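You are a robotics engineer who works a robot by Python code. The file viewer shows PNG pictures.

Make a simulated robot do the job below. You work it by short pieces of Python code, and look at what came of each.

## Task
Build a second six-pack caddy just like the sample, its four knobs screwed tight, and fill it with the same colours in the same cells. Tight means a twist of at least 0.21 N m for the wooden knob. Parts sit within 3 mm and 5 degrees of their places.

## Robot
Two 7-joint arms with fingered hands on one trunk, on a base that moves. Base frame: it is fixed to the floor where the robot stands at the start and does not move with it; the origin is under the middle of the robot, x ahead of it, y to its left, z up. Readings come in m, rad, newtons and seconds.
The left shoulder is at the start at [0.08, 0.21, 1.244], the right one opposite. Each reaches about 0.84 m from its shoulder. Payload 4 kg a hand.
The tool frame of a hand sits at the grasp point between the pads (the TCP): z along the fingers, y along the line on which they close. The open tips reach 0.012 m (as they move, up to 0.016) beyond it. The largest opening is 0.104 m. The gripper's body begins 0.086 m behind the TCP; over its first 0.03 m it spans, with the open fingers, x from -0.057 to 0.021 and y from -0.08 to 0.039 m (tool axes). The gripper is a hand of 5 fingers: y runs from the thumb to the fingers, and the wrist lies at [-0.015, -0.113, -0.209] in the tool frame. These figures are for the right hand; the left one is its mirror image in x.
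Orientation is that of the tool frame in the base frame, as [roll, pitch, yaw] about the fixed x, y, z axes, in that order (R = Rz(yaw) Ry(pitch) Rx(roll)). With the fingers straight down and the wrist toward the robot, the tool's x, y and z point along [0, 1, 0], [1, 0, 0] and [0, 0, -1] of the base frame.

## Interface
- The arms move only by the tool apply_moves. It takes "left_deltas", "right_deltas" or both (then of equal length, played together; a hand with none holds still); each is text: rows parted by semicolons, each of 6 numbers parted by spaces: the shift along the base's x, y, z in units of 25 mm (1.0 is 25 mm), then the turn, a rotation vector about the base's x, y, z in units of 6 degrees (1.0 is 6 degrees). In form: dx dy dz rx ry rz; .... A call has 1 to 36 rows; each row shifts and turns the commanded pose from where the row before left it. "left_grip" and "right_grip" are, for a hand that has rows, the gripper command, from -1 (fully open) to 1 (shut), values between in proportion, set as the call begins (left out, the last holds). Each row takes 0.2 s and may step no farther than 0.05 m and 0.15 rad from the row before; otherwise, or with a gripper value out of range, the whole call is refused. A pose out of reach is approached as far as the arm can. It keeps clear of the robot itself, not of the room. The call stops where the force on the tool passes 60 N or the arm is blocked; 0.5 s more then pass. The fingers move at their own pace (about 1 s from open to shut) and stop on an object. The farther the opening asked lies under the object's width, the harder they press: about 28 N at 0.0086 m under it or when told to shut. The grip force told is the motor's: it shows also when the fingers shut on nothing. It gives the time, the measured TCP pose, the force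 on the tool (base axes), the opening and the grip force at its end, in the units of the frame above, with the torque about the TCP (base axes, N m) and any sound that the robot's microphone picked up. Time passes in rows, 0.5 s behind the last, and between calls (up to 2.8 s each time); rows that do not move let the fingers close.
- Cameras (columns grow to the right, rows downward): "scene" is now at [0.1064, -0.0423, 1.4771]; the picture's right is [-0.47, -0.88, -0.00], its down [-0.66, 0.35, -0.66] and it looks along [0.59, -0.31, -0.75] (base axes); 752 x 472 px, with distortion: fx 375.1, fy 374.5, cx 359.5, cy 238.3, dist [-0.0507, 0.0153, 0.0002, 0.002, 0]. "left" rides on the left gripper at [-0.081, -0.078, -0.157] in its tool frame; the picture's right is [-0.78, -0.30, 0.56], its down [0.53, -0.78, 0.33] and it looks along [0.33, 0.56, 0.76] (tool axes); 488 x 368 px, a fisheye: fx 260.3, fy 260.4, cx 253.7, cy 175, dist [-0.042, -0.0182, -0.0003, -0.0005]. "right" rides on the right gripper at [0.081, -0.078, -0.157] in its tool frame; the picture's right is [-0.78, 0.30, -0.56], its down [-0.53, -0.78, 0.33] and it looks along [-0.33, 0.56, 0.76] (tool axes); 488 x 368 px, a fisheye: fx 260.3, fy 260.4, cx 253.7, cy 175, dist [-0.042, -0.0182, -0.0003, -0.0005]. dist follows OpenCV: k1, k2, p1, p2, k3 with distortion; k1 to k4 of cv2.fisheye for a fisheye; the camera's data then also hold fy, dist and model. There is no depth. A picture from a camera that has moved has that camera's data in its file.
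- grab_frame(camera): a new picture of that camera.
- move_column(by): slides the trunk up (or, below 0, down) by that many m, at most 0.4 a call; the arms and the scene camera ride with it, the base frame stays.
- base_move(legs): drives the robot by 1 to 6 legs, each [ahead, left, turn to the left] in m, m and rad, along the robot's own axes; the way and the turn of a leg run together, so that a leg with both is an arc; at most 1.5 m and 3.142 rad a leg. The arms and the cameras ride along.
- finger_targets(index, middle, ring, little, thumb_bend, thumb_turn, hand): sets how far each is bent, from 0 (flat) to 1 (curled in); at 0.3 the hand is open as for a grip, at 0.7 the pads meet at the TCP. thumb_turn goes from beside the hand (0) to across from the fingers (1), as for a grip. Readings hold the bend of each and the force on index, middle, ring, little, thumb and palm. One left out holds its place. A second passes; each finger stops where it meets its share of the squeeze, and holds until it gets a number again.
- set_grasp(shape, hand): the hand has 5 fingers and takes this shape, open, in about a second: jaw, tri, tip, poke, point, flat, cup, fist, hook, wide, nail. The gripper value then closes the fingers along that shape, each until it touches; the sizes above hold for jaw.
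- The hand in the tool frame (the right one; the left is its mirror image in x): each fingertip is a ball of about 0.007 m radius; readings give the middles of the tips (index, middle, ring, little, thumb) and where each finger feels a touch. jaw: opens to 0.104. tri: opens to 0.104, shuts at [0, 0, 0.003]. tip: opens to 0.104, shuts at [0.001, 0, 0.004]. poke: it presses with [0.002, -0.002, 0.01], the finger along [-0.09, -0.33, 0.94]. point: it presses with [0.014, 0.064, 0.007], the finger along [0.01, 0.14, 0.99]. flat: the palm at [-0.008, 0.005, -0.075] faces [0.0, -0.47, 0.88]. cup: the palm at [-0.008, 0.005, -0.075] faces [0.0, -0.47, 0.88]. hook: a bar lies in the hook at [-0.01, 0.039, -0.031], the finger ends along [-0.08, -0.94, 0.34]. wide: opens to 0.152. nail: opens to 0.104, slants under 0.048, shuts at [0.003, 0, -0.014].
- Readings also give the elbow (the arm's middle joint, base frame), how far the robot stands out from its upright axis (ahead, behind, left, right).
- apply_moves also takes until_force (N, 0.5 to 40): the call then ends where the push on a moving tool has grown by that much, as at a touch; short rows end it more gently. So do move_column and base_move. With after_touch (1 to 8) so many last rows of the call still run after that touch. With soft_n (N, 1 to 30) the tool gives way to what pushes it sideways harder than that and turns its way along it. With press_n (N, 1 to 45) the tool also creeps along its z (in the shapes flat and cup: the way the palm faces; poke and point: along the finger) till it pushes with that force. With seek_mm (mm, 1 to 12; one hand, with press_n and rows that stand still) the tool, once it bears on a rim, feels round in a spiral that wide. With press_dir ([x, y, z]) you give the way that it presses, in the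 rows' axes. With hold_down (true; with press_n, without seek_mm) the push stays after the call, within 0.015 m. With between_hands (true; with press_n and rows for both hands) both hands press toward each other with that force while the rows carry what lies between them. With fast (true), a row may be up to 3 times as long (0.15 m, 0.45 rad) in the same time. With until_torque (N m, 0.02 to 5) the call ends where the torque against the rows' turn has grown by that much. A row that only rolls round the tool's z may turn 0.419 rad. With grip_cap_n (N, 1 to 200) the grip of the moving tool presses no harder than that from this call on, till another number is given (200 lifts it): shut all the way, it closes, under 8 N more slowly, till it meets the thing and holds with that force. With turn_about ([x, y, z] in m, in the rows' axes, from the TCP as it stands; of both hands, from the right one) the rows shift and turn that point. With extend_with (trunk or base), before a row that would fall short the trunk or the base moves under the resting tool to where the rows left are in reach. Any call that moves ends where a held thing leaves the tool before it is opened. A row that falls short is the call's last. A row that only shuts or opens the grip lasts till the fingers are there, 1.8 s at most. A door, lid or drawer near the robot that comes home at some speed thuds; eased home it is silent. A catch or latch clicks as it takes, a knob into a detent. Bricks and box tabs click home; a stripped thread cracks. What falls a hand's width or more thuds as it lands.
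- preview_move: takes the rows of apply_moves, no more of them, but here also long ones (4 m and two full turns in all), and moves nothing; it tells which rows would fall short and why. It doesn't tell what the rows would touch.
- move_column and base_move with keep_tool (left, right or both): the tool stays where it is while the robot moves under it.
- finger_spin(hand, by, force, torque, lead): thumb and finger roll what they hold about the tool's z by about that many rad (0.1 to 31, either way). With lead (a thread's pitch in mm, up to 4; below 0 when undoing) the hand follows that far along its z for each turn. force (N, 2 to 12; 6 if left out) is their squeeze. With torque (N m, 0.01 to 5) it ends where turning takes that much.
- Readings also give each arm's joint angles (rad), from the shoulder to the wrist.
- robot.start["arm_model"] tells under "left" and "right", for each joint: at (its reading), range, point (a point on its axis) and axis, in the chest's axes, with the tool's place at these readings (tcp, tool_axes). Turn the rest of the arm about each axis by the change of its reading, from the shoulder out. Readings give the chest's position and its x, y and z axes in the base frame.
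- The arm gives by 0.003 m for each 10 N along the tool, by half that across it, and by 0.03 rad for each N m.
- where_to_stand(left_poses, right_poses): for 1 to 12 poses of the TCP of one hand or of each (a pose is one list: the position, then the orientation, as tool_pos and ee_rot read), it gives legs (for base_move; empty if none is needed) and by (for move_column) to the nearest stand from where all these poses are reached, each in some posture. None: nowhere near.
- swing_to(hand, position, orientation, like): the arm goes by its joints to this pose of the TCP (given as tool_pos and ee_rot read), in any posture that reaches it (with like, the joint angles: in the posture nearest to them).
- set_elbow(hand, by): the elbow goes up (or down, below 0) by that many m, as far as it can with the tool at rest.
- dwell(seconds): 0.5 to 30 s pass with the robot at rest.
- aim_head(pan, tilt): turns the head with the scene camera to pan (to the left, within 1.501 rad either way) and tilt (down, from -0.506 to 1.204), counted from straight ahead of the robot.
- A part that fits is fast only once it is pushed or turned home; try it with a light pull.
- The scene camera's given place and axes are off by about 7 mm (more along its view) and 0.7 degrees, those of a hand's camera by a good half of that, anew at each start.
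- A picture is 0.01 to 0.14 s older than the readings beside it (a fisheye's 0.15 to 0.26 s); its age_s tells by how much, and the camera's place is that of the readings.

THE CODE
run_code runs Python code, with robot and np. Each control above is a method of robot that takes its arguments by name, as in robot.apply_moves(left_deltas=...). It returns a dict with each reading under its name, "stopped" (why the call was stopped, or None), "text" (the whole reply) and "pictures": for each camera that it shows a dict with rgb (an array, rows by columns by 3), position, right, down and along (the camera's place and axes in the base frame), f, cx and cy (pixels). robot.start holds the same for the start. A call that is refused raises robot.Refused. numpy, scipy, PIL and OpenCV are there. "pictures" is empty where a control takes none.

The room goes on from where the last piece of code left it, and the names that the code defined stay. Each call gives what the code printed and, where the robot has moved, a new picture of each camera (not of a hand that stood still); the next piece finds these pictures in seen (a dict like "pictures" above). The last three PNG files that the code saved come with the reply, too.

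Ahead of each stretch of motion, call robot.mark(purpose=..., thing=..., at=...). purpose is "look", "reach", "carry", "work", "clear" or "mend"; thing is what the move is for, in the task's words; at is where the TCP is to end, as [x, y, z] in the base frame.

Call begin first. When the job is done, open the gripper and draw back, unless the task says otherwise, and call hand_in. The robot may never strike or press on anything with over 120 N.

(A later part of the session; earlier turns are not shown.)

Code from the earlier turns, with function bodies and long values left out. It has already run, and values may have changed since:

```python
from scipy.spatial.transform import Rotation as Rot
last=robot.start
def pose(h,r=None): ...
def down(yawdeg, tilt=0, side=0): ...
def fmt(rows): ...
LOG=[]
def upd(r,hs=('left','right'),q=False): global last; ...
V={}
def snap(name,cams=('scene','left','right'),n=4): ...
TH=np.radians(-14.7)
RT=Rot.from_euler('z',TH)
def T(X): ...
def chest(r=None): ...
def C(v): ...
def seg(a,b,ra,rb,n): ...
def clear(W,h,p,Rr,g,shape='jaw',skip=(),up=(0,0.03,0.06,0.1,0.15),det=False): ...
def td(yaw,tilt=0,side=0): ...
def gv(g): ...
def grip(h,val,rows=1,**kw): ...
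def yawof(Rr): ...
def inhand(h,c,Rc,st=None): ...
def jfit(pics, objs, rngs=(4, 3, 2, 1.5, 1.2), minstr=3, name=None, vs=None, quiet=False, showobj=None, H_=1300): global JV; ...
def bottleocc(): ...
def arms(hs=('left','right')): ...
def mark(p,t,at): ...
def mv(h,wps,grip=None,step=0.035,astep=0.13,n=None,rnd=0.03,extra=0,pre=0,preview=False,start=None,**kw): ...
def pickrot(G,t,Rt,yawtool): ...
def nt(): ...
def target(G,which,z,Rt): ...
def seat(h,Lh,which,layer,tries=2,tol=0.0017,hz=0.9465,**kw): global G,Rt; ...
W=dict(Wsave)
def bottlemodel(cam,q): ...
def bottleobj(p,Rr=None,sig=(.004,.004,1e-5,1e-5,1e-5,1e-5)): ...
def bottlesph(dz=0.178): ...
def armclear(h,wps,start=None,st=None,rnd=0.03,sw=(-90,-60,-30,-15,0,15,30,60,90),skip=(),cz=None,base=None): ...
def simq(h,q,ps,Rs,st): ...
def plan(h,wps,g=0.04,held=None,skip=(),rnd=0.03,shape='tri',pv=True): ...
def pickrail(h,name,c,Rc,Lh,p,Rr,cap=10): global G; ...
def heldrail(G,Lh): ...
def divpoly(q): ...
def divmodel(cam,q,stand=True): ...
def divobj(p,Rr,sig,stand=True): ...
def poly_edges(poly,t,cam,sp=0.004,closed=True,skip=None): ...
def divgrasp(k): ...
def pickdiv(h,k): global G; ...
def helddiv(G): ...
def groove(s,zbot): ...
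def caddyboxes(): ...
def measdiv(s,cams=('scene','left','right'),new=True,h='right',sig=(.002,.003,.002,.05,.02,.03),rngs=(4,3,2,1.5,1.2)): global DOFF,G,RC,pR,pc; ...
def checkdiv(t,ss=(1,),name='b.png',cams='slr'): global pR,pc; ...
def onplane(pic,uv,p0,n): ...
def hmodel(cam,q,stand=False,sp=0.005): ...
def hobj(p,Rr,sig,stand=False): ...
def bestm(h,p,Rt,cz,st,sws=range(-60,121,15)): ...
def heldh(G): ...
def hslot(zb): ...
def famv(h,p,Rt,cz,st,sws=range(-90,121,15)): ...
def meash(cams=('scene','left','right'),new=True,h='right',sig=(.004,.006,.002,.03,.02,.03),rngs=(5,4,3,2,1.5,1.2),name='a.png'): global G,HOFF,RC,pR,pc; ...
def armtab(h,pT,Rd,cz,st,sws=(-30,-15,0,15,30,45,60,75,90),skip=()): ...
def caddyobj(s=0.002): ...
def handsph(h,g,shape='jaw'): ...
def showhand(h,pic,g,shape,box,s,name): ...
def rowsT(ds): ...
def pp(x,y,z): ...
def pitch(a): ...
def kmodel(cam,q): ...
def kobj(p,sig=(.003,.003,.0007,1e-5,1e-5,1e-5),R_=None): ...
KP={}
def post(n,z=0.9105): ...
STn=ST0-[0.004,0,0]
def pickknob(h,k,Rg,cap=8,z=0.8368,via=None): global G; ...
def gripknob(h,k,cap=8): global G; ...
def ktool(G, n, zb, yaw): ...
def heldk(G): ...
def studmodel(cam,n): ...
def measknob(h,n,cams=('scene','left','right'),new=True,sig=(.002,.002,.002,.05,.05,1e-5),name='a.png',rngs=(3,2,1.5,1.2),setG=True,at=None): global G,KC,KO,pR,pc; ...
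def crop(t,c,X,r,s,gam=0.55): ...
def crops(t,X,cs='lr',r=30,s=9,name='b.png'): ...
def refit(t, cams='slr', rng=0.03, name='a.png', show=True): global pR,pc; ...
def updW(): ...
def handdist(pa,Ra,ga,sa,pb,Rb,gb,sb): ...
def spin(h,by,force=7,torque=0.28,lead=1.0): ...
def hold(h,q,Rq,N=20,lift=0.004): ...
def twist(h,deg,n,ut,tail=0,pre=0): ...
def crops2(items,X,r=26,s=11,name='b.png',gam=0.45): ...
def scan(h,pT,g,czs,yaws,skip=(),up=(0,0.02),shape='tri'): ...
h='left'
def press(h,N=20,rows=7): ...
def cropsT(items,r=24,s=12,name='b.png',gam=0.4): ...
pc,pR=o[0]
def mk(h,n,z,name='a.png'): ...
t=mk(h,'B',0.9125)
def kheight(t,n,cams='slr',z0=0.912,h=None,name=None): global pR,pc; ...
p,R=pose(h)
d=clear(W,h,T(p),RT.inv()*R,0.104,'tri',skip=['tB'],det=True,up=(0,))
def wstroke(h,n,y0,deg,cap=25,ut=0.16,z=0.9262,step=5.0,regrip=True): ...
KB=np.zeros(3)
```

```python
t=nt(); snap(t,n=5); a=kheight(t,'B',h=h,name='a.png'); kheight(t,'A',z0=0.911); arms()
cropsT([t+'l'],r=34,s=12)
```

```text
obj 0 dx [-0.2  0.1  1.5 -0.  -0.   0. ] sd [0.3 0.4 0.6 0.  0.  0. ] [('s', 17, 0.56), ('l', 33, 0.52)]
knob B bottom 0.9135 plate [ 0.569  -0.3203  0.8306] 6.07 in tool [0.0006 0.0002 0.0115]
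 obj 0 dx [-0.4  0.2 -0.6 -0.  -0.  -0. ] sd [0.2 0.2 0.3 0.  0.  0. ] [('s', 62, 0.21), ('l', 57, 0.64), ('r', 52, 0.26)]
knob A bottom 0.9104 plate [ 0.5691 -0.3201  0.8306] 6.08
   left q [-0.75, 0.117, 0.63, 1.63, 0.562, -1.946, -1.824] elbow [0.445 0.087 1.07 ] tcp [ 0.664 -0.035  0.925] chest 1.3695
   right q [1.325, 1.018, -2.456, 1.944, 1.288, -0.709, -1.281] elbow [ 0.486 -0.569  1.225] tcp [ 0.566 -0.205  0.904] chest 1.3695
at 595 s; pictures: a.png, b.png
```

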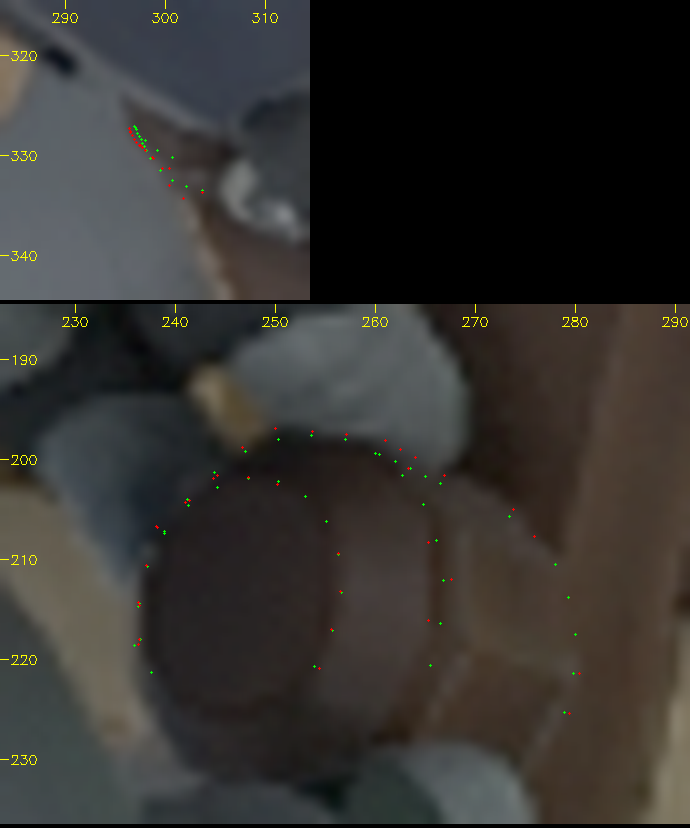

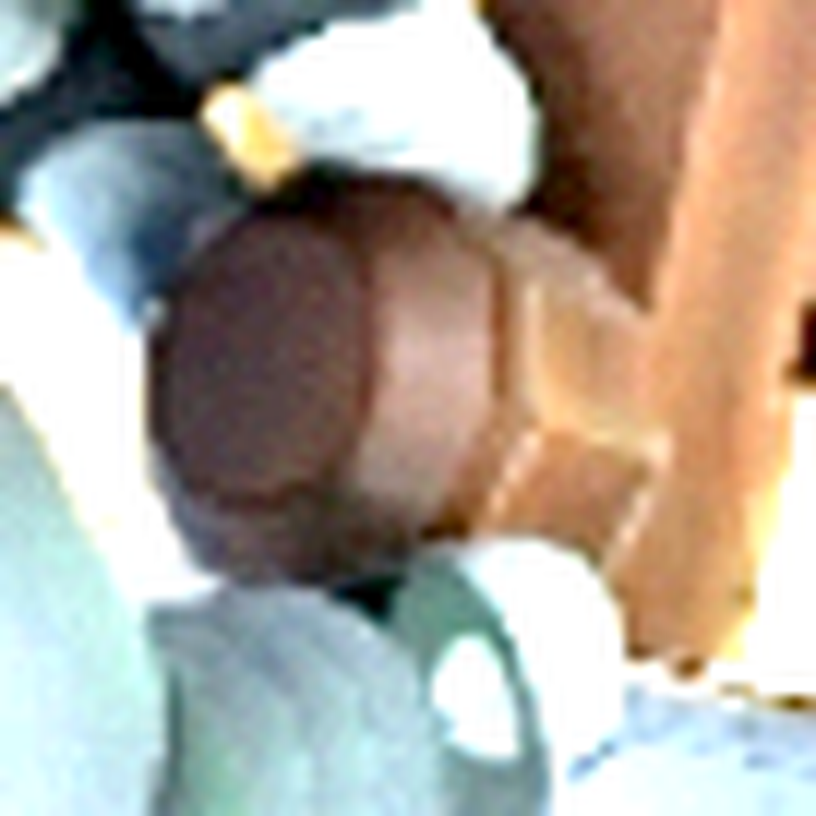

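```python
p,R=pose(h)
r=upd(robot.apply_moves(left_deltas=fmt([np.r_[0,0,0.05,0,0,0]]*2+[np.zeros(6)]*3),until_force=3),(h,)); print([(k,r[k]) for k in r if 'mean' in k])
t2=nt(); snap(t2,('left',),n=5); cropsT([t+'l',t2+'l'],r=30,s=10)
```

```text
t 596.1 stopped: stopped in row 3 (left hand): the force on the tool changed by as much as was asked; the commanded pose now lies on the row's line, as far along as the tool got
  left pos [ 0.6335 -0.2017  0.9247] rot [ 3.141 -0.001 -0.797] F [1.3, -0.3, 0.6] T [-0.04, 0.05, -0.02] gap 0.0151 gf 24.5 ff [12.3, 8.0, 0.0, 0.0, 22.5, 0.1]
[]
at 596 s; pictures: scene, b.png
```

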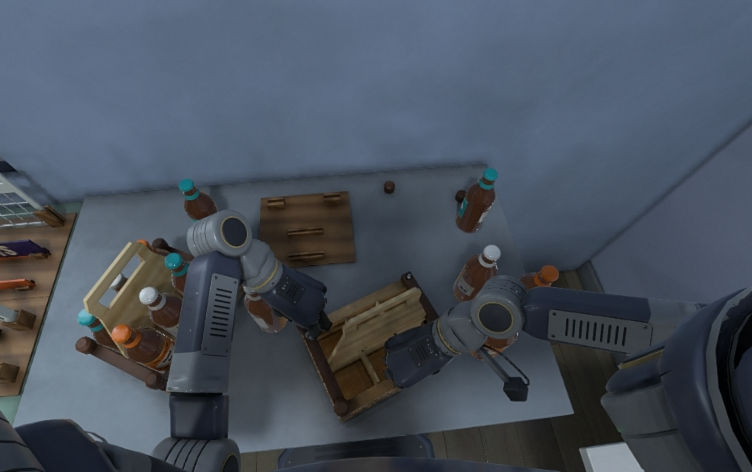

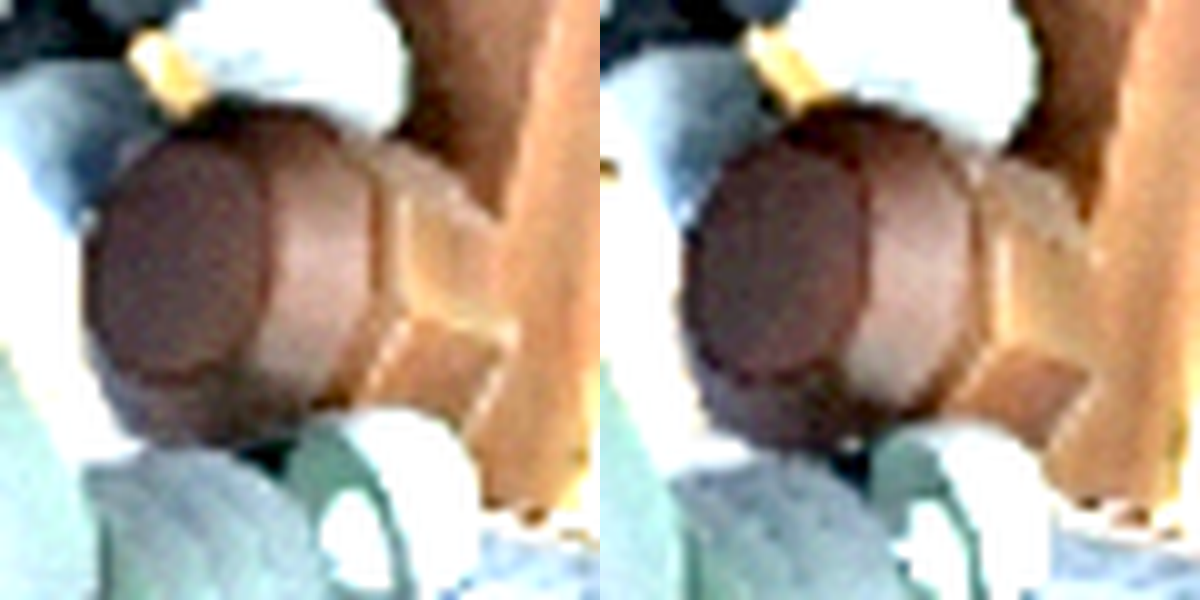

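```python
import inspect
for r in LOG[-26:]:
    ks=[(k,r[k]) for k in r if not k.startswith(('left','right','trunk','robot','stands','chest','head')) and k not in('text','pictures','t','stopped')]
    print(r['t'],r['left_shape'],r['left_tool_pos'],round(np.degrees(r['left_ee_rot'][2]),1),r['left_finger_gap'],r['left_torque'][2],r['left_ft_force'][2],str(r['stopped'])[:60],ks)
```

```text
479.1 tri [0.5306, -0.1466, 0.9842] 19.4 0.0396 0.01 0.2 None []
481.1 tri [0.5323, -0.1462, 0.9845] 19.4 0.0396 -0.02 0.6 None []
483.7 tri [0.52, -0.1947, 0.9451] 53.2 0.0397 -0.01 -0.7 None []
484.8 tri [0.5218, -0.1985, 0.9243] 53.1 0.0397 0.03 -1.1 None []
486.7 tri [0.522, -0.1981, 0.926] 53.1 0.0194 0.03 -0.4 None []
489.7 tri [0.4783, -0.221, 0.9255] 53.4 0.0188 0.19 -0.3 None []
490.7 tri [0.4781, -0.221, 0.9255] 53.4 0.0188 0.21 0.2 None []
492.4 tri [0.4778, -0.2211, 0.9254] 53.3 0.0187 0.16 0.2 None []
493.2 tri [0.478, -0.2208, 0.9262] 53.5 0.016 0.23 0.1 None []
495.7 tri [0.4793, -0.2204, 0.9244] 38.0 0.0155 0.21 0.2 stopped in row 7 (left hand): the torque grew by the amount  [('stopped in row 7 (left hand)', 'the torque grew by the amount asked; the commanded pose is now the measured one')]
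498.2 tri [0.4793, -0.2203, 0.9243] 32.1 0.016 0.33 2.0 None []
498.7 tri [0.4789, -0.2204, 0.9241] 32.1 0.0159 0.31 2.2 None []
500.2 tri [0.4804, -0.2219, 0.9243] 31.7 0.04 -0.01 0.3 None []
504.8 tri [0.7723, -0.4621, 0.9291] 5.0 0.04 -0.02 -0.4 None []
505.7 tip [0.7725, -0.462, 0.9291] 5.3 0.102 0.05 -1.0 None []
507.1 tip [0.7692, -0.4625, 0.8673] 5.3 0.0417 0.01 0.4 None []
509.0 tip [0.7728, -0.4635, 0.8387] 5.3 0.0389 -0.01 0.2 None []
510.5 tip [0.7726, -0.4633, 0.8382] 5.3 0.0227 0.02 -0.5 None []
514.2 tip [0.6344, -0.2009, 0.949] 20.0 0.0228 0.02 -0.2 None []
517.0 tip [0.6344, -0.2021, 0.9311] 20.3 0.0237 -0.02 1.3 stopped in row 11 (left hand): the force on the tool changed [('stopped in row 11 (left hand)', "the force on the tool changed by as much as was asked; the commanded pose now lies on the row's line, as far along as the tool got")]
586.9 tip [0.6324, -0.2016, 0.9294] 40.0 0.0431 0.0 -0.4 it turns too hard, or the strokes slip, at about 0.04 N m [('fingers rolled', 5.952), ('strokes', 12)]
587.8 tri [0.6326, -0.2018, 0.9293] 40.0 0.0964 0.0 0.0 None []
588.9 tri [0.6325, -0.2024, 0.9261] 39.5 0.0461 0.01 -0.1 None []
591.1 tri [0.6326, -0.2022, 0.9258] 39.7 0.0178 0.0 0.2 None []
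594.9 tri [0.6336, -0.2019, 0.9249] -45.7 0.0161 0.01 -0.1 None []
596.1 tri [0.6335, -0.2017, 0.9247] -45.7 0.0151 -0.02 0.6 stopped in row 3 (left hand): the force on the tool changed  [('stopped in row 3 (left hand)', "the force on the tool changed by as much as was asked; the commanded pose now lies on the row's line, as far along as the tool got")]
at 596 s; pictures: none, as the robot has not moved
```

```python
for r in LOG[-75:-26]:
    ks=[(k,r[k]) for k in r if not k.startswith(('left','right','trunk','robot','stands','chest','head','stopped')) and k not in('text','pictures','t','stopped')]
    print(r['t'],r['left_shape'],r['left_tool_pos'],round(np.degrees(r['left_ee_rot'][2]),1),r['left_finger_gap'],r['left_torque'][2],r['left_ft_force'][2],str(r['stopped'])[:60],ks)
```

```text
240.1 tri [0.6151, -0.0574, 1.0682] 20.6 0.0412 -0.02 0.4 None []
241.6 tri [0.6129, -0.0563, 0.9921] 20.6 0.0412 0.02 -0.4 None []
243.6 tri [0.6132, -0.0566, 0.9917] 20.6 0.0412 0.02 0.6 None []
245.8 tri [0.6134, -0.0567, 0.9916] 20.6 0.0412 -0.02 0.8 stopped in row 4 (right hand): the force on the tool changed []
247.3 tri [0.6132, -0.0566, 0.9917] 20.6 0.0412 -0.01 -0.2 None []
254.0 tri [0.613, -0.0567, 0.9918] 20.6 0.0412 -0.01 -0.1 None []
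254.7 tri [0.6127, -0.0565, 0.9919] 20.6 0.0412 0.02 0.3 None []
257.6 tri [0.613, -0.0567, 0.9917] 20.6 0.0412 0.01 0.1 stopped in row 11 (right hand): the force on the tool change []
259.1 tri [0.6129, -0.0565, 0.9917] 20.6 0.0412 -0.01 -0.7 None []
265.2 tri [1.0127, -0.1338, 0.8888] 73.5 0.0799 0.0 -0.4 None []
267.7 tri [1.0175, -0.1315, 0.8359] 73.3 0.08 0.01 0.5 None []
268.7 tri [1.0237, -0.1318, 0.8356] 73.3 0.049 -0.01 1.0 None []
270.0 tri [1.0283, -0.1343, 0.8332] 73.3 0.0234 -0.06 0.1 stopped in row 5 (left hand): the held thing left the tool;  []
277.5 tri [0.4979, -0.2085, 0.95] 10.4 0.0185 0.01 0.1 None []
278.3 tri [0.4992, -0.2076, 0.9416] 9.7 0.0185 0.03 0.2 None []
281.1 tri [0.4999, -0.2105, 0.9063] 9.6 0.0185 -0.01 0.8 stopped in row 11 (left hand): the force on the tool changed []
282.4 tri [0.4994, -0.21, 0.9061] 9.5 0.0288 0.02 -0.8 None []
284.6 tri [0.5935, -0.1264, 0.9556] 51.3 0.0293 0.02 0.0 None []
285.5 tip [0.5931, -0.1265, 0.9557] 51.3 0.0977 0.01 -0.1 None []
286.9 tip [0.6206, -0.1295, 0.9254] 56.3 0.0397 0.03 -1.2 None []
290.9 tip [0.6196, -0.1319, 0.8367] 56.1 0.0367 -0.02 -0.1 None []
292.4 tip [0.6194, -0.1319, 0.8367] 56.2 0.0235 0.02 -0.7 None []
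296.0 tip [0.4761, -0.2138, 0.9497] 33.3 0.0231 0.01 0.0 None []
299.5 tip [0.4767, -0.2138, 0.9292] 33.2 0.0254 -0.04 0.6 stopped in row 13 (left hand): the force on the tool changed []
327.8 tip [0.4766, -0.2123, 0.928] 33.1 0.0305 -0.03 0.4 None [('fingers rolled', 14.032), ('strokes', 14)]
328.7 tip [0.4765, -0.2123, 0.928] 33.1 0.0324 0.03 -0.1 None []
330.9 tip [0.4768, -0.2121, 0.928] 33.1 0.0324 0.01 -0.5 None []
333.0 tip [0.4767, -0.212, 0.9293] 33.1 0.0324 -0.01 0.3 None []
335.6 tip [0.5005, -0.2132, 0.9269] 33.4 0.0389 -0.02 0.1 None []
337.4 tip [0.4988, -0.2091, 0.9266] 33.5 0.021 0.02 0.2 None []
354.0 tip [0.4986, -0.2099, 0.9263] 33.6 0.0279 0.0 -0.3 None [('fingers rolled', 3.997), ('strokes', 8)]
354.7 tip [0.4992, -0.2104, 0.9274] 33.6 0.0291 -0.02 0.0 None []
383.4 tip [0.4994, -0.2097, 0.9266] 33.6 0.0327 0.02 -0.2 None [('fingers rolled', 6.981), ('strokes', 13)]
384.1 tip [0.5027, -0.2088, 0.9265] 33.6 0.0337 0.0 0.4 None []
448.1 tip [0.5004, -0.2124, 0.9275] 54.1 0.0435 0.0 -0.4 it turns too hard, or the strokes slip, at about 0.21 N m [('fingers rolled', 3.735), ('strokes', 6)]
449.0 tip [0.5009, -0.2126, 0.9277] 54.7 0.0435 0.0 -0.6 None []
450.9 tip [0.5004, -0.2123, 0.9275] 54.7 0.0435 -0.03 0.5 None []
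452.0 tip [0.5145, -0.2028, 0.9248] 54.2 0.0435 -0.01 0.6 None []
454.3 tip [0.5134, -0.2038, 0.926] 54.1 0.0206 -0.02 -0.9 None []
460.1 tip [0.5118, -0.2052, 0.9251] 30.3 0.0199 0.21 0.8 stopped in row 17 (left hand): the torque grew by the amount []
461.1 tip [0.5103, -0.2005, 0.9218] 28.0 0.0063 0.06 -0.4 stopped in row 3 (left hand): the held thing left the tool;  []
463.1 tip [0.5304, -0.2017, 0.9541] 55.4 0.0124 0.0 0.4 None []
464.0 tri [0.5303, -0.2014, 0.954] 55.3 0.0948 -0.01 -0.8 None []
465.4 tri [0.5302, -0.1978, 0.9473] 55.3 0.0403 0.03 0.2 None []
466.8 tri [0.5305, -0.196, 0.9269] 55.2 0.0402 -0.01 -0.6 None []
468.1 tri [0.5309, -0.1972, 0.9245] 55.2 0.0204 0.02 -0.5 None []
474.6 tri [0.5323, -0.195, 0.926] 19.8 0.0183 0.27 0.4 None []
475.4 tri [0.5326, -0.1965, 0.9261] 19.4 0.0106 0.01 -0.4 None []
477.1 tri [0.5313, -0.1964, 0.9278] 19.4 0.0397 -0.02 -0.8 None []
at 596 s; pictures: none, as the robot has not moved
```

```python
h='left'
pl,Rl=pose('left'); pr,Rr_=pose('right')
pT=T(pl)
print(pT, list(W.keys()))
for y in range(-130,61,10):
    print(y,clear(W,h,pT,down(y),0.04,'tri',skip=('tB','kB'),up=(0,),det=True),round(1e3*handdist(pl,td(y),0.04,'tri',pr,Rr_,0.006,'tip')))
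```

```text
[ 0.6639 -0.0343  0.9247] ['wall', 'bO1', 'bO2', 'bT1', 'bT2', 'bW1', 'bW2', 'k3', 'k4', 'tA', 'tB', 'tC', 'tD', 'sample', 'sampleB', 'sampleH', 'cp0', 'cp1', 'cp2', 'cp3', 'cp4', 'cp5', 'cstand', 'cstand1', 'cp6', 'cp7', 'chandle', 'cp8', 'cp9', 'kA']
-130 [(3, 'cp9'), (16, 'chandle'), (20, 'bW2'), (24, 'cp6')] 78000
-120 [(3, 'cp9'), (17, 'bW2'), (19, 'chandle'), (23, 'cp6')] 79000
-110 [(4, 'cp9'), (15, 'bW2'), (23, 'cp6'), (24, 'chandle')] 78000
-100 [(6, 'cp9'), (16, 'bW2'), (23, 'cp6'), (31, 'chandle')] 79000
-90 [(8, 'cp9'), (17, 'bW2'), (23, 'cp6'), (38, 'chandle')] 82000
-80 [(10, 'cp9'), (16, 'bW2'), (23, 'cp6'), (43, 'cp4')] 87000
-70 [(11, 'cp9'), (17, 'bW2'), (23, 'cp6'), (42, 'cp4')] 94000
-60 [(11, 'cp9'), (20, 'bW2'), (23, 'cp6'), (43, 'cp4')] 102000
-50 [(10, 'cp9'), (18, 'bW2'), (23, 'cp6'), (45, 'cp2')] 108000
-40 [(10, 'cp9'), (17, 'bW2'), (23, 'cp6'), (45, 'cp2')] 114000
-30 [(9, 'cp9'), (16, 'bW2'), (23, 'cp6'), (45, 'cp2')] 118000
-20 [(7, 'cp9'), (13, 'bW2'), (23, 'cp6'), (35, 'chandle')] 104000
-10 [(5, 'cp9'), (11, 'bW2'), (20, 'chandle'), (24, 'cp6')] 91000
0 [(4, 'cp9'), (9, 'chandle'), (11, 'bW2'), (26, 'cp6')] 81000
10 [(-2, 'chandle'), (4, 'cp9'), (15, 'bW2'), (27, 'cp6')] 73000
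20 [(-14, 'chandle'), (4, 'cp9'), (15, 'bW2'), (27, 'cp6')] 70000
30 [(-14, 'chandle'), (4, 'cp9'), (11, 'bW2'), (27, 'cp6')] 71000
40 [(2, 'chandle'), (4, 'cp9'), (9, 'bW2'), (26, 'cp6')] 78000
50 [(-13, 'chandle'), (4, 'cp9'), (9, 'bW2'), (26, 'cp6')] 82000
60 [(-25, 'chandle'), (6, 'cp9'), (9, 'bW2'), (26, 'cp6')] 77000
at 596 s; pictures: none, as the robot has not moved
```

```python
def tyaw(h): 
    R_=pose(h)[1]; v=(RT.inv()*R_).apply([0,1,0]); return np.degrees(np.arctan2(v[1],v[0]))
print(tyaw('left'))
def back(h,deg,g=0.038,sh=(0,0,0),n=None):
    n=n or int(np.ceil(deg/20))
    rows=[np.zeros(6)]+[np.r_[0,0,0,0,0,deg/n/6]]*n
    if np.linalg.norm(sh)>0: rows=[np.zeros(6),np.r_[np.array(sh)/0.025,0,0,0]]+rows[1:]
    return upd(robot.apply_moves(**{h+'_deltas':fmt(rows),h+'_grip':gv(g)}),(h,))
def fwd(h,deg,ut=0.14,per=7,cap=24):
    n=int(np.ceil(deg/per)); y0=tyaw(h)
    r=upd(robot.apply_moves(**{h+'_deltas':fmt([np.zeros(6)]+[np.r_[0,0,0,0,0,-deg/n/6]]*n),h+'_grip':1.0},until_torque=ut,grip_cap_n=cap),('left','right'))
    print('turned %.1f to %.1f'%(y0-tyaw(h),tyaw(h)),r.get(h+'_touch'),r[h+'_joint angles'],[(k,r[k]) for k in r if 'sound' in k or 'heard' in k]); return r
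print(robot.preview_move(left_deltas=fmt([np.r_[0,0,0,0,0,19/6]]*5))['text'][:300])
mark('work','knob on the far left post',pose('left')[0])
r=back('left',95,sh=(0,0,0.001)); print(tyaw('left'),last['left_elbow'],last['left_joint angles'])
```

```text
-120.96477022847435
every row is in reach
left fingertips at the last pose, as now bent (base frame): [[0.637, -0.22, 0.923], [0.649, -0.205, 0.923], [0.645, -0.181, 0.993], [0.652, -0.171, 0.997], [0.621, -0.19, 0.924]]
t 598.7 stopped: None
  left pos [ 0.6314 -0.2026  0.9277] rot [-3.141  0.005  0.862] F [-0.2, 0.2, 0.1] T [-0.01, 0.02, 0.0] gap 0.0367 gf 0.0 ff [0.1, 0.0, 0.0, 0.0, 0.0, 0.1]
-25.911207841782538 [0.3532, 0.0998, 1.1067] [-0.569, -0.44, 0.012, 2.046, -0.068, -0.965, 0.133]
at 599 s; pictures: scene, left
```

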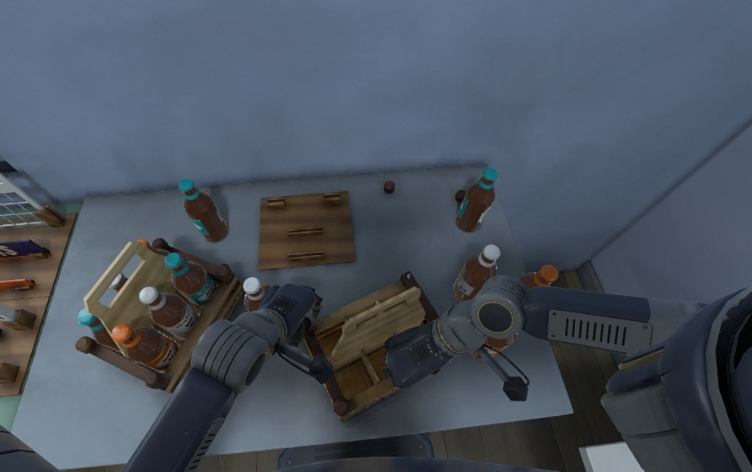

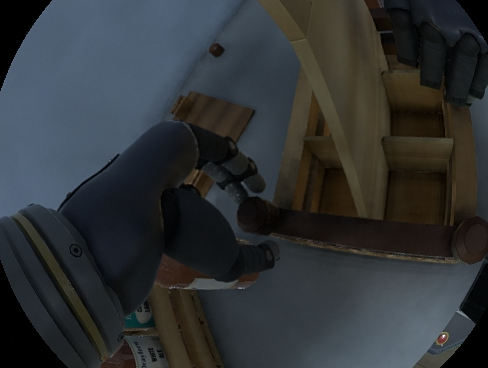

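```python
r=fwd('left',94)
```

```text
t 603.0 stopped: None
  left pos [ 0.6331 -0.2023  0.9275] rot [ 3.14  -0.003 -0.779] F [1.7, 0.2, 0.1] T [0.02, -0.03, 0.01] gap 0.0168 gf 16.8 ff [9.8, 7.1, 0.0, 0.0, 16.7, 0.1]
  right pos [ 0.495  -0.3412  0.9034] rot [ 3.133  0.105 -3.034] F [-0.1, -1.2, 22.4] T [-0.04, 0.05, 0.03] gap 0.0062 gf 0.0 ff [12.6, 0.0, 0.1, 0.0, 10.5, 0.1]
turned 94.0 to -119.9 [[-0.0081, 0.0115, 0.0039], [0.0063, 0.0109, 0.0033], None, None, [-0.001, -0.014, 0.0026]] [-0.761, 0.106, 0.641, 1.644, 0.572, -1.936, -1.805] []
at 603 s; pictures: scene, left
```

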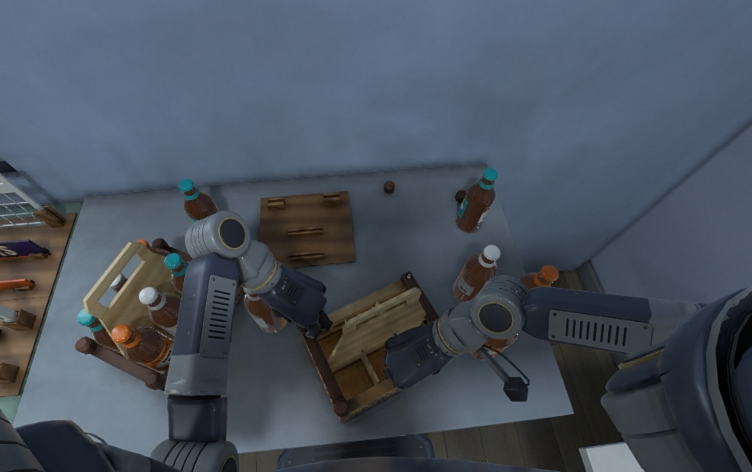

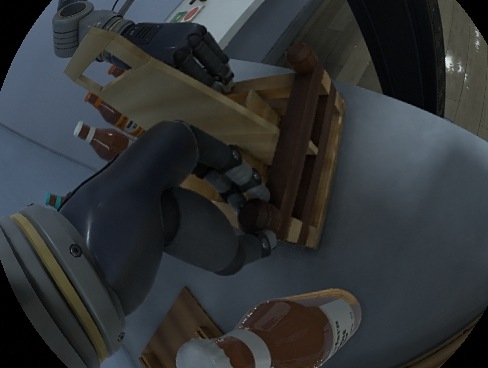

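```python
def strokes(h,nmax,deg,g=0.038,ut=0.14):
    for i in range(nmax):
        r=back(h,deg,g)
        if r['stopped'] or max(r[h+'_finger forces'])>2: print('unusual on the way back'); return False
        r=fwd(h,deg,ut)
        if r['stopped']: return True
        if not 0.012<r[h+'_finger_gap']<0.024 or np.linalg.norm(r[h+'_ft_force'])>8 or abs(r[h+'_torque'][2])>0.08: print('unusual'); return False
    return None
print(strokes('left',4,94))
```

```text
t 605.5 stopped: None
  left pos [ 0.6329 -0.2023  0.9278] rot [ 3.141 -0.001  0.865] F [-0.8, -0.4, 0.0] T [-0.05, 0.0, 0.02] gap 0.0372 gf 0.1 ff [0.1, 0.0, 0.0, 0.0, 0.1, 0.0]
t 609.9 stopped: None
  left pos [ 0.6343 -0.2032  0.9267] rot [ 3.139 -0.002 -0.779] F [3.5, 0.8, -0.3] T [0.0, -0.03, 0.04] gap 0.0159 gf 24.1 ff [10.5, 10.8, 0.1, 0.1, 23.0, 0.0]
  right pos [ 0.4949 -0.3409  0.9033] rot [ 3.129  0.105 -3.031] F [-0.4, -0.5, 22.3] T [0.11, 0.06, -0.03] gap 0.0077 gf 0.2 ff [15.9, 0.0, 0.0, 0.0, 5.8, 0.0]
turned 94.2 to -119.9 [[-0.0082, 0.0118, 0.0035], [0.0064, 0.0106, 0.004], None, None, [-0.0002, -0.013, 0.002]] [-0.792, 0.113, 0.679, 1.639, 0.564, -1.939, -1.81] []
t 612.9 stopped: None
  left pos [ 0.6318 -0.2018  0.9285] rot [ 3.138 -0.003  0.869] F [-0.5, -0.8, 0.6] T [0.01, 0.01, -0.01] gap 0.0376 gf 0.0 ff [0.0, 0.1, 0.1, 0.1, 0.0, 0.0]
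t 617.0 stopped: None
  left pos [ 0.6333 -0.2017  0.9272] rot [ 3.133 -0.005 -0.777] F [1.4, 3.0, -0.6] T [0.02, 0.05, -0.01] gap 0.018 gf 23.9 ff [11.3, 9.5, 0.0, 0.0, 21.9, 0.1]
  right pos [ 0.4949 -0.3413  0.9034] rot [ 3.132  0.106 -3.032] F [-0.7, 0.5, 23.2] T [-0.04, 0.09, 0.0] gap 0.0063 gf 0.1 ff [10.8, 0.0, 0.1, 0.0, 11.7, 0.0]
turned 94.3 to -119.8 [[-0.0069, 0.0121, 0.0041], [0.0078, 0.0107, 0.0015], None, None, [-0.0007, -0.0133, 0.0021]] [-0.791, 0.11, 0.681, 1.639, 0.571, -1.939, -1.813] []
t 619.5 stopped: None
  left pos [ 0.6331 -0.2033  0.9283] rot [3.14  0.005 0.866] F [0.1, 0.4, -0.2] T [0.0, 0.0, -0.01] gap 0.039 gf 0.0 ff [0.0, 0.0, 0.1, 0.1, 0.0, 0.1]
t 623.6 stopped: None
  left pos [ 0.6316 -0.2025  0.9277] rot [ 3.138  0.    -0.777] F [0.2, -4.0, -0.2] T [-0.04, 0.09, 0.0] gap 0.0156 gf 22.7 ff [11.0, 7.9, 0.0, 0.0, 16.1, 0.0]
  right pos [ 0.4952 -0.3423  0.9039] rot [ 3.13   0.106 -3.033] F [0.2, 1.7, 21.2] T [0.05, 0.07, 0.0] gap 0.0063 gf 0.0 ff [13.4, 0.1, 0.0, 0.0, 8.2, 0.1]
turned 94.1 to -119.8 [[-0.0082, 0.0099, 0.0042], [0.0068, 0.0104, 0.0041], None, None, [-0.0008, -0.0148, 0.0012]] [-0.841, 0.119, 0.731, 1.642, 0.557, -1.946, -1.81] []
t 626.1 stopped: None
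  left pos [ 0.633  -0.2044  0.9273] rot [3.138 0.    0.865] F [0.8, 0.2, 0.0] T [0.02, 0.01, 0.01] gap 0.0404 gf 0.1 ff [0.0, 0.0, 0.0, 0.0, 0.0, 0.1]
t 630.4 stopped: None
  left pos [ 0.6323 -0.2025  0.9277] rot [ 3.138 -0.001 -0.776] F [-2.3, 1.2, 0.8] T [-0.06, 0.03, 0.03] gap 0.0166 gf 24.3 ff [11.6, 13.5, 0.0, 0.1, 21.3, 0.0]
  right pos [ 0.4952 -0.3424  0.9039] rot [ 3.13   0.104 -3.033] F [0.3, 0.9, 20.8] T [0.02, 0.02, 0.01] gap 0.0065 gf 0.0 ff [11.8, 0.1, 0.0, 0.0, 9.6, 0.0]
turned 94.0 to -119.8 [[-0.0074, 0.0109, 0.0039], [0.0062, 0.0113, 0.0054], None, None, [-0.0013, -0.0136, 0.0027]] [-0.902, 0.12, 0.801, 1.644, 0.548, -1.946, -1.82] []
None
at 630 s; pictures: scene
```

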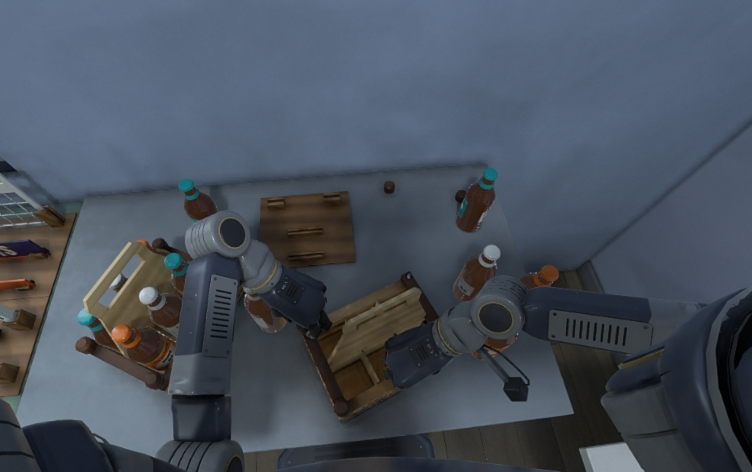

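```python
print([r['left_elbow'] for r in LOG[-10:]])
t=nt(); snap(t)
kheight(t,'B',h='left',name='a.png')
def armclear(h):
    c,Rc=chest(); sg=1 if h=='left' else -1; sh=T(c+Rc@np.array([0.078,0.21*sg,0])); p,r=pose(h); el=T(np.array(last[h+'_elbow'])); wr=T(p+r.apply([0.015*sg,-0.113,-0.209]))
    sp=np.array(seg(sh,el,0.05,0.045,7)+[np.r_[el,0.055]]+seg(el,wr,0.042,0.042,9))
    return sorted([(round(1e3*(f(sp[:,:3])-sp[:,3]).min()),k) for k,f in W.items() if k[0] in 'bhsct'])[:3]
print(armclear('left'))
```

```text
[[0.3532, 0.0998, 1.1067], [0.4474, -0.0261, 1.0727], [0.3545, 0.106, 1.1086], [0.4505, -0.0283, 1.0706], [0.3543, 0.105, 1.1091], [0.4519, -0.0245, 1.0717], [0.357, 0.1076, 1.1059], [0.4486, -0.0294, 1.0695], [0.3656, 0.1128, 1.1048], [0.4438, -0.0311, 1.0703]]
 obj 0 dx [-0.2  0.1  0.6 -0.  -0.  -0. ] sd [0.3 0.4 0.6 0.  0.  0. ] [('s', 18, 0.67), ('l', 39, 0.46)]
knob B bottom 0.9126 plate [ 0.5686 -0.3201  0.8306] 6.02 in tool [ 0.0008 -0.0011  0.0151]
[(78, 'bW2'), (119, 'sampleB'), (125, 'sampleH')]
at 630 s; pictures: a.png
```

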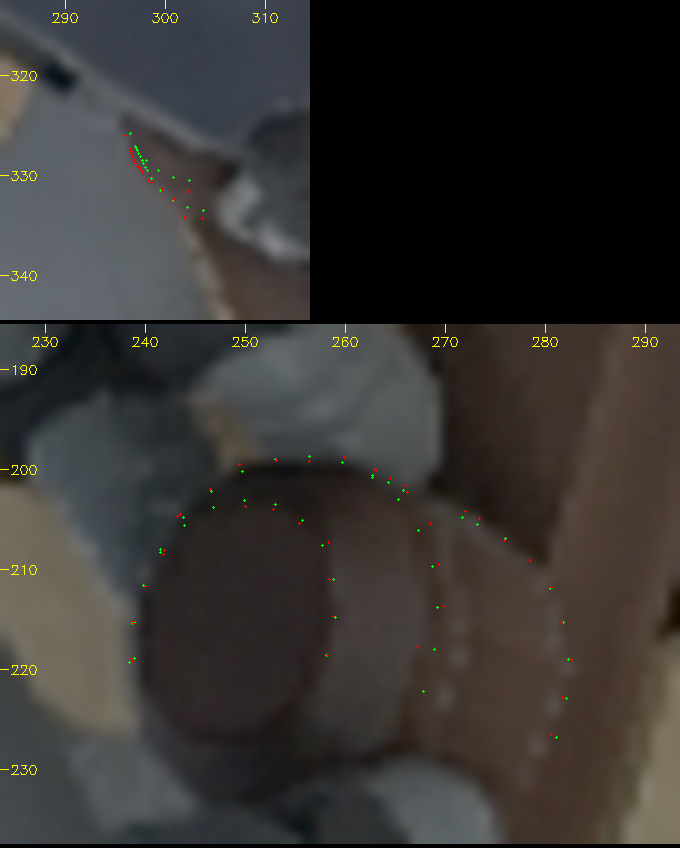

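```python
print(strokes('left',4,94))
```

```text
t 632.9 stopped: None
  left pos [ 0.6331 -0.2022  0.9282] rot [-3.141  0.001  0.871] F [-0.5, -0.7, 0.0] T [0.01, 0.03, 0.0] gap 0.0368 gf 0.1 ff [0.1, 0.0, 0.1, 0.0, 0.0, 0.0]
t 637.6 stopped: None
  left pos [ 0.6335 -0.2027  0.9265] rot [ 3.137 -0.003 -0.767] F [2.3, -1.7, 0.1] T [-0.05, 0.08, 0.05] gap 0.0171 gf 24.0 ff [12.2, 10.8, 0.0, 0.0, 22.6, 0.0]
  right pos [ 0.4954 -0.3419  0.9041] rot [ 3.13   0.104 -3.033] F [-1.2, 0.6, 21.5] T [0.04, 0.1, -0.01] gap 0.0064 gf 0.1 ff [11.7, 0.1, 0.0, 0.0, 10.3, 0.0]
turned 93.9 to -119.2 [[-0.0078, 0.0108, 0.0033], [0.0082, 0.0097, 0.0033], None, None, [-0.0009, -0.015, 0.0021]] [-0.974, 0.126, 0.883, 1.646, 0.536, -1.946, -1.827] []
t 640.8 stopped: None
  left pos [ 0.633  -0.2027  0.9269] rot [ 3.139 -0.006  0.866] F [0.2, 0.1, 0.5] T [0.01, 0.0, 0.07] gap 0.038 gf 0.1 ff [0.0, 0.0, 0.0, 0.0, 0.1, 0.1]
t 644.8 stopped: stopped in row 9 (left hand): the torque grew by the amount asked; the commanded pose is now the measured one
  left pos [ 0.6336 -0.2025  0.9261] rot [ 3.137 -0.004  0.037] F [0.6, 0.7, -0.3] T [-0.07, -0.05, 0.06] gap 0.0165 gf 23.9 ff [11.8, 12.8, 0.1, 0.0, 23.3, 0.1]
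  right pos [ 0.4951 -0.3432  0.9036] rot [ 3.134  0.104 -3.032] F [-0.4, -2.0, 22.8] T [-0.05, 0.02, 0.04] gap 0.0078 gf 0.0 ff [10.6, 0.0, 0.0, 0.0, 11.1, 0.0]
turned 47.5 to -73.2 [[-0.0094, 0.0112, 0.0028], [0.006, 0.0112, 0.0046], None, None, [-0.0019, -0.0133, 0.0023]] [-1.038, -0.319, 0.689, 1.911, 0.716, -1.248, -0.946] []
True
at 645 s; pictures: scene, left
```

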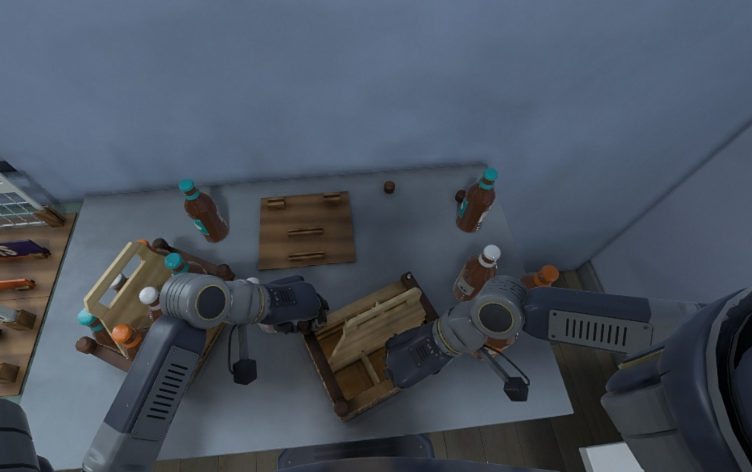

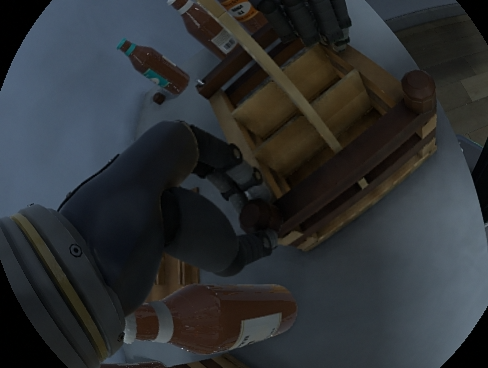

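```python
r=twist('left',36,14,0.22); print(tyaw('left'))
```

```text
t 648.9 stopped: None
  left pos [ 0.6322 -0.202   0.9267] rot [ 3.135 -0.005 -0.579] F [-0.4, 0.6, 0.9] T [-0.12, 0.03, 0.26] gap 0.0161 gf 24.4 ff [13.1, 14.0, 0.0, 0.0, 23.0, 0.1]
  right pos [ 0.4951 -0.3429  0.9039] rot [ 3.132  0.104 -3.032] F [-0.4, -0.3, 22.2] T [-0.01, 0.06, -0.02] gap 0.0056 gf 0.1 ff [11.2, 0.1, 0.0, 0.1, 10.9, 0.0]
turned 35.3 [[-0.0072, 0.0123, 0.0036], [0.0074, 0.011, 0.0051], None, None, [-0.0008, -0.0137, 0.0008]] [[-0.0081, 0.0165, 0.004], [0.0097, 0.0138, 0.0037], [-0.0006, -0.0183, 0.0036]] []
-108.47614501369966
at 649 s; pictures: scene, left
```

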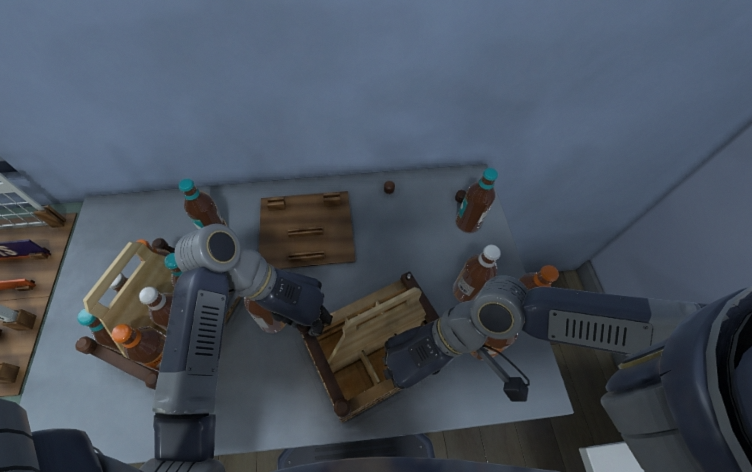

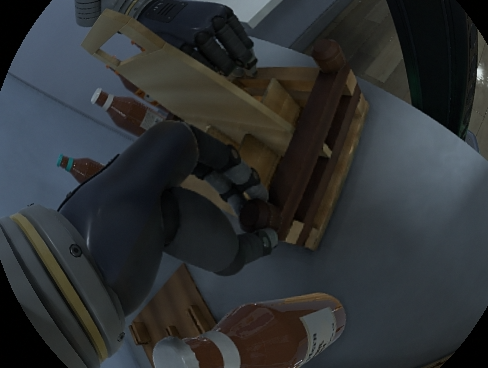

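```python
r=twist('left',9,4,0.25,tail=3); print(tyaw('left')); print([l for l in r['text'].split('\n') if 'mean' in l or 'torque' in l])
```

```text
t 650.4 stopped: None
  left pos [ 0.6324 -0.2022  0.9267] rot [ 3.134 -0.003 -0.74 ] F [-2.1, 1.2, 0.4] T [-0.11, 0.07, 0.35] gap 0.0164 gf 24.2 ff [13.5, 14.5, 0.1, 0.0, 23.7, 0.0]
  right pos [ 0.4952 -0.3427  0.9039] rot [ 3.132  0.106 -3.032] F [0.0, 0.9, 21.3] T [0.0, 0.05, 0.02] gap 0.0057 gf 0.1 ff [11.6, 0.0, 0.0, 0.1, 10.5, 0.0]
turned 9.2 [[-0.0071, 0.0126, 0.0036], [0.0068, 0.0111, 0.005], None, None, [-0.0001, -0.0135, 0.0013]] [[-0.0081, 0.0165, 0.004], [0.0097, 0.0138, 0.0037], [-0.0003, -0.0182, 0.0027]] []
-117.70018194382023
['left_mean force: [-2.18, 1.15, -0.25]', 'left_torque: [-0.11, 0.07, 0.35]', 'right_mean force: [-0.32, 0.0, 21.61]', 'right_torque: [0.0, 0.05, 0.02]']
at 650 s; pictures: scene, left
```

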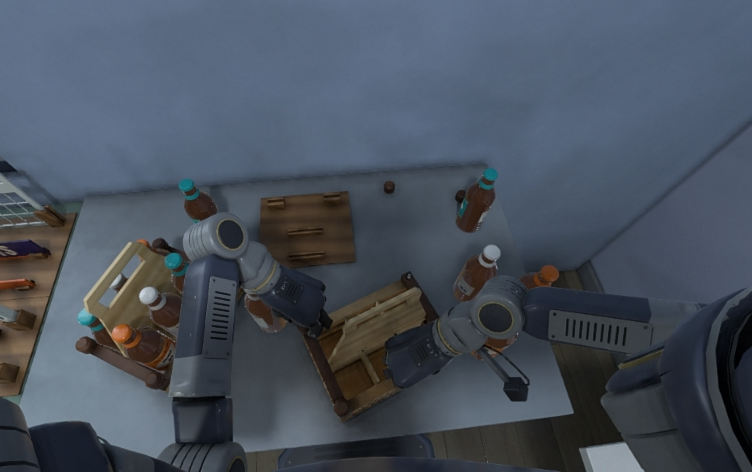

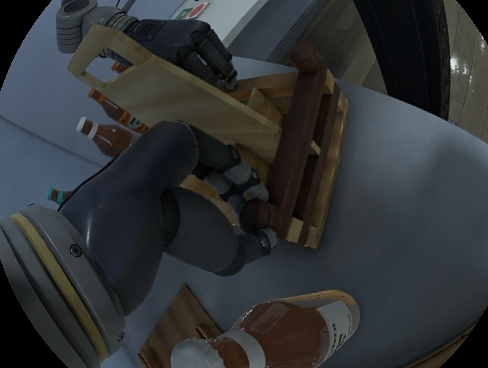

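```python
mark('clear','knob on the far left post',pose('left')[0]+[0,0,0.002])
r=back('left',60,g=0.042,sh=(0,0,0.002)); print(tyaw('left'),last['left_elbow'],last['left_joint angles'])
t=nt(); snap(t)
kheight(t,'B',h='left',name='a.png',z0=0.911); updW()
```

```text
t 652.9 stopped: None
  left pos [ 0.6332 -0.203   0.929 ] rot [3.14  0.003 0.297] F [0.4, 0.5, 0.6] T [0.01, -0.02, 0.0] gap 0.041 gf 0.2 ff [0.1, 0.0, 0.0, 0.1, 0.0, 0.0]
-58.282879727806964 [0.4009, 0.1194, 1.1016] [-1.005, -0.403, 0.56, 1.979, 0.56, -1.077, -0.595]
 obj 0 dx [-0.1  0.3  0.2 -0.  -0.   0. ] sd [0.4 0.3 0.7 0.  0.  0. ] [('s', 55, 0.33), ('l', 33, 0.6)]
knob B bottom 0.9112 plate [ 0.5696 -0.3209  0.8306] 6.13 in tool [0.0013 0.0002 0.0178]
at 653 s; pictures: scene, left, a.png
```

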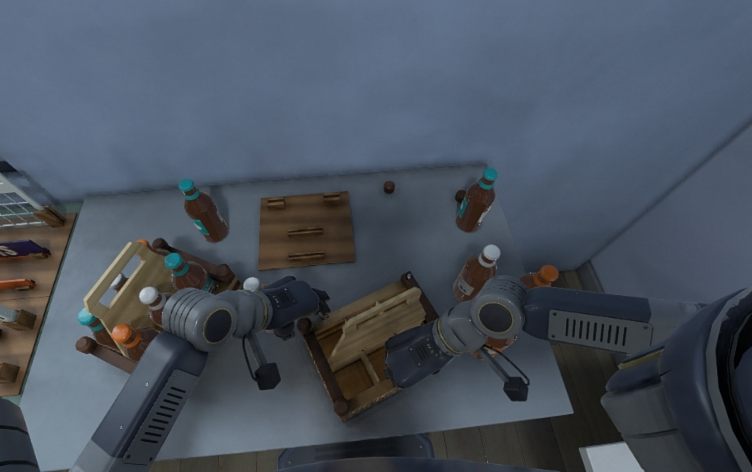

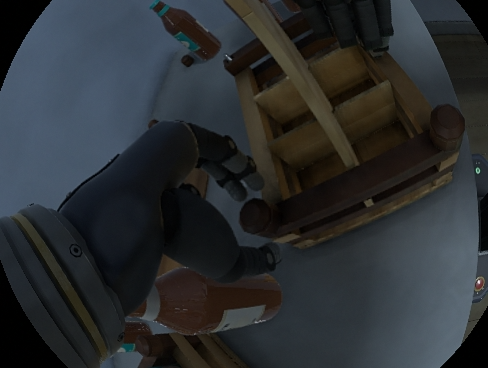

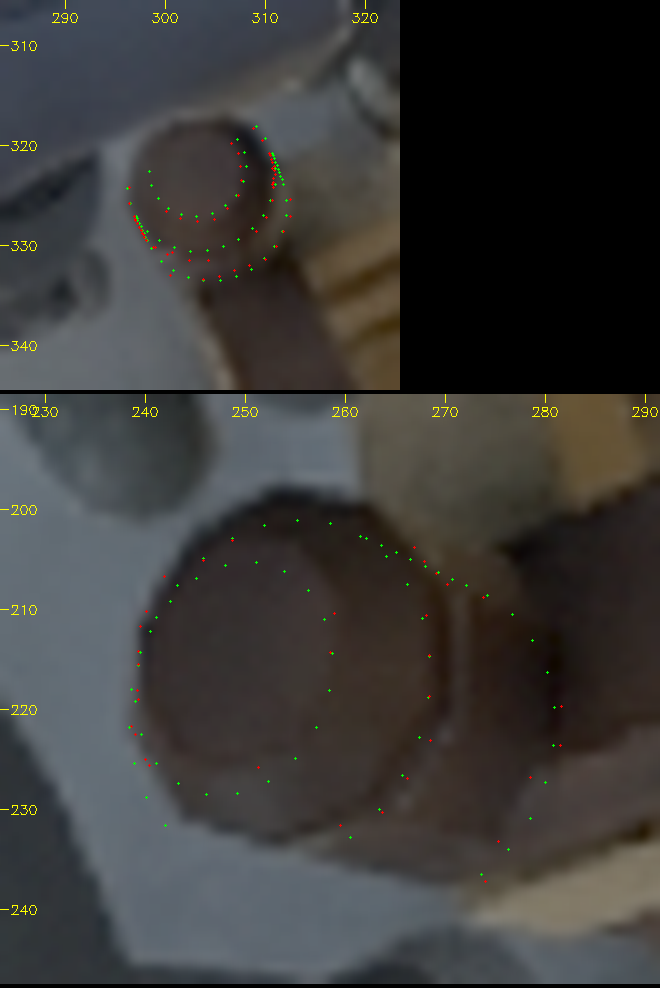

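```python
h='right'
W['kB']=(lambda c:(lambda X:np.maximum(np.linalg.norm(X[...,:2]-c[:2],axis=-1)-0.0135,np.abs(X[...,2]-0.923)-0.0125)))(T(post('B')))
print({k:T(v).round(4) for k,v in KP.items()}, STn, chest())
k3=T(np.r_[KP['k3'][:2],0.8368])
for shp in('tri','tip'):
  for y in (0,10,22,35,50,70,90):
    print(shp,y,[(tl,clear(W,h,k3,down(y,tl),0.038,shp,skip=('k3',),det=True,up=(0,0.02,0.05))[:2]) for tl in (0,4,8)])
```

```text
{'k1': array([0.6338, 0.0304, 0.8199]), 'k2': array([ 0.8641, -0.2522,  0.8201]), 'k3': array([ 1.0273, -0.2506,  0.8196]), 'k4': array([ 0.981 , -0.4253,  0.8198])} [ 0.3585 -0.0963  0.    ] (array([ 0.3189, -0.1874,  1.3712]), array([[ 0.9661,  0.258 , -0.    ],
       [-0.258 ,  0.9661, -0.0002],
       [-0.    ,  0.0002,  1.    ]]))
tri 0 [(0, [(0, 'wall'), (90, 'cstand')]), (4, [(2, 'wall'), (90, 'cstand')]), (8, [(5, 'wall'), (90, 'cstand')])]
tri 10 [(0, [(-1, 'wall'), (80, 'bT1')]), (4, [(2, 'wall'), (75, 'bT1')]), (8, [(4, 'wall'), (71, 'bT1')])]
tri 22 [(0, [(0, 'wall'), (61, 'bT1')]), (4, [(2, 'wall'), (51, 'bT1')]), (8, [(5, 'wall'), (43, 'bT1')])]
tri 35 [(0, [(1, 'wall'), (46, 'bT1')]), (4, [(5, 'wall'), (32, 'bT1')]), (8, [(8, 'wall'), (19, 'bT1')])]
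tri 50 [(0, [(-4, 'wall'), (41, 'bT1')]), (4, [(0, 'wall'), (25, 'bT1')]), (8, [(3, 'wall'), (8, 'bT1')])]
tri 70 [(0, [(-4, 'wall'), (57, 'bT1')]), (4, [(-2, 'wall'), (44, 'bT1')]), (8, [(0, 'wall'), (32, 'bT1')])]
tri 90 [(0, [(-4, 'wall'), (58, 'cstand')]), (4, [(-4, 'wall'), (49, 'bT1')]), (8, [(-4, 'wall'), (39, 'bT1')])]
tip 0 [(0, [(0, 'wall'), (90, 'cstand')]), (4, [(2, 'wall'), (90, 'cstand')]), (8, [(5, 'wall'), (90, 'cstand')])]
tip 10 [(0, [(2, 'wall'), (80, 'bT1')]), (4, [(5, 'wall'), (75, 'bT1')]), (8, [(8, 'wall'), (71, 'bT1')])]
tip 22 [(0, [(7, 'wall'), (61, 'bT1')]), (4, [(9, 'wall'), (51, 'bT1')]), (8, [(12, 'wall'), (43, 'bT1')])]
tip 35 [(0, [(1, 'wall'), (46, 'bT1')]), (4, [(5, 'wall'), (32, 'bT1')]), (8, [(9, 'wall'), (19, 'bT1')])]
tip 50 [(0, [(-4, 'wall'), (41, 'bT1')]), (4, [(0, 'wall'), (25, 'bT1')]), (8, [(3, 'wall'), (8, 'bT1')])]
tip 70 [(0, [(-4, 'wall'), (57, 'bT1')]), (4, [(-2, 'wall'), (44, 'bT1')]), (8, [(0, 'wall'), (32, 'bT1')])]
tip 90 [(0, [(-4, 'wall'), (58, 'cstand')]), (4, [(-4, 'wall'), (49, 'bT1')]), (8, [(-4, 'wall'), (39, 'bT1')])]
at 653 s; pictures: none, as the robot has not moved
```

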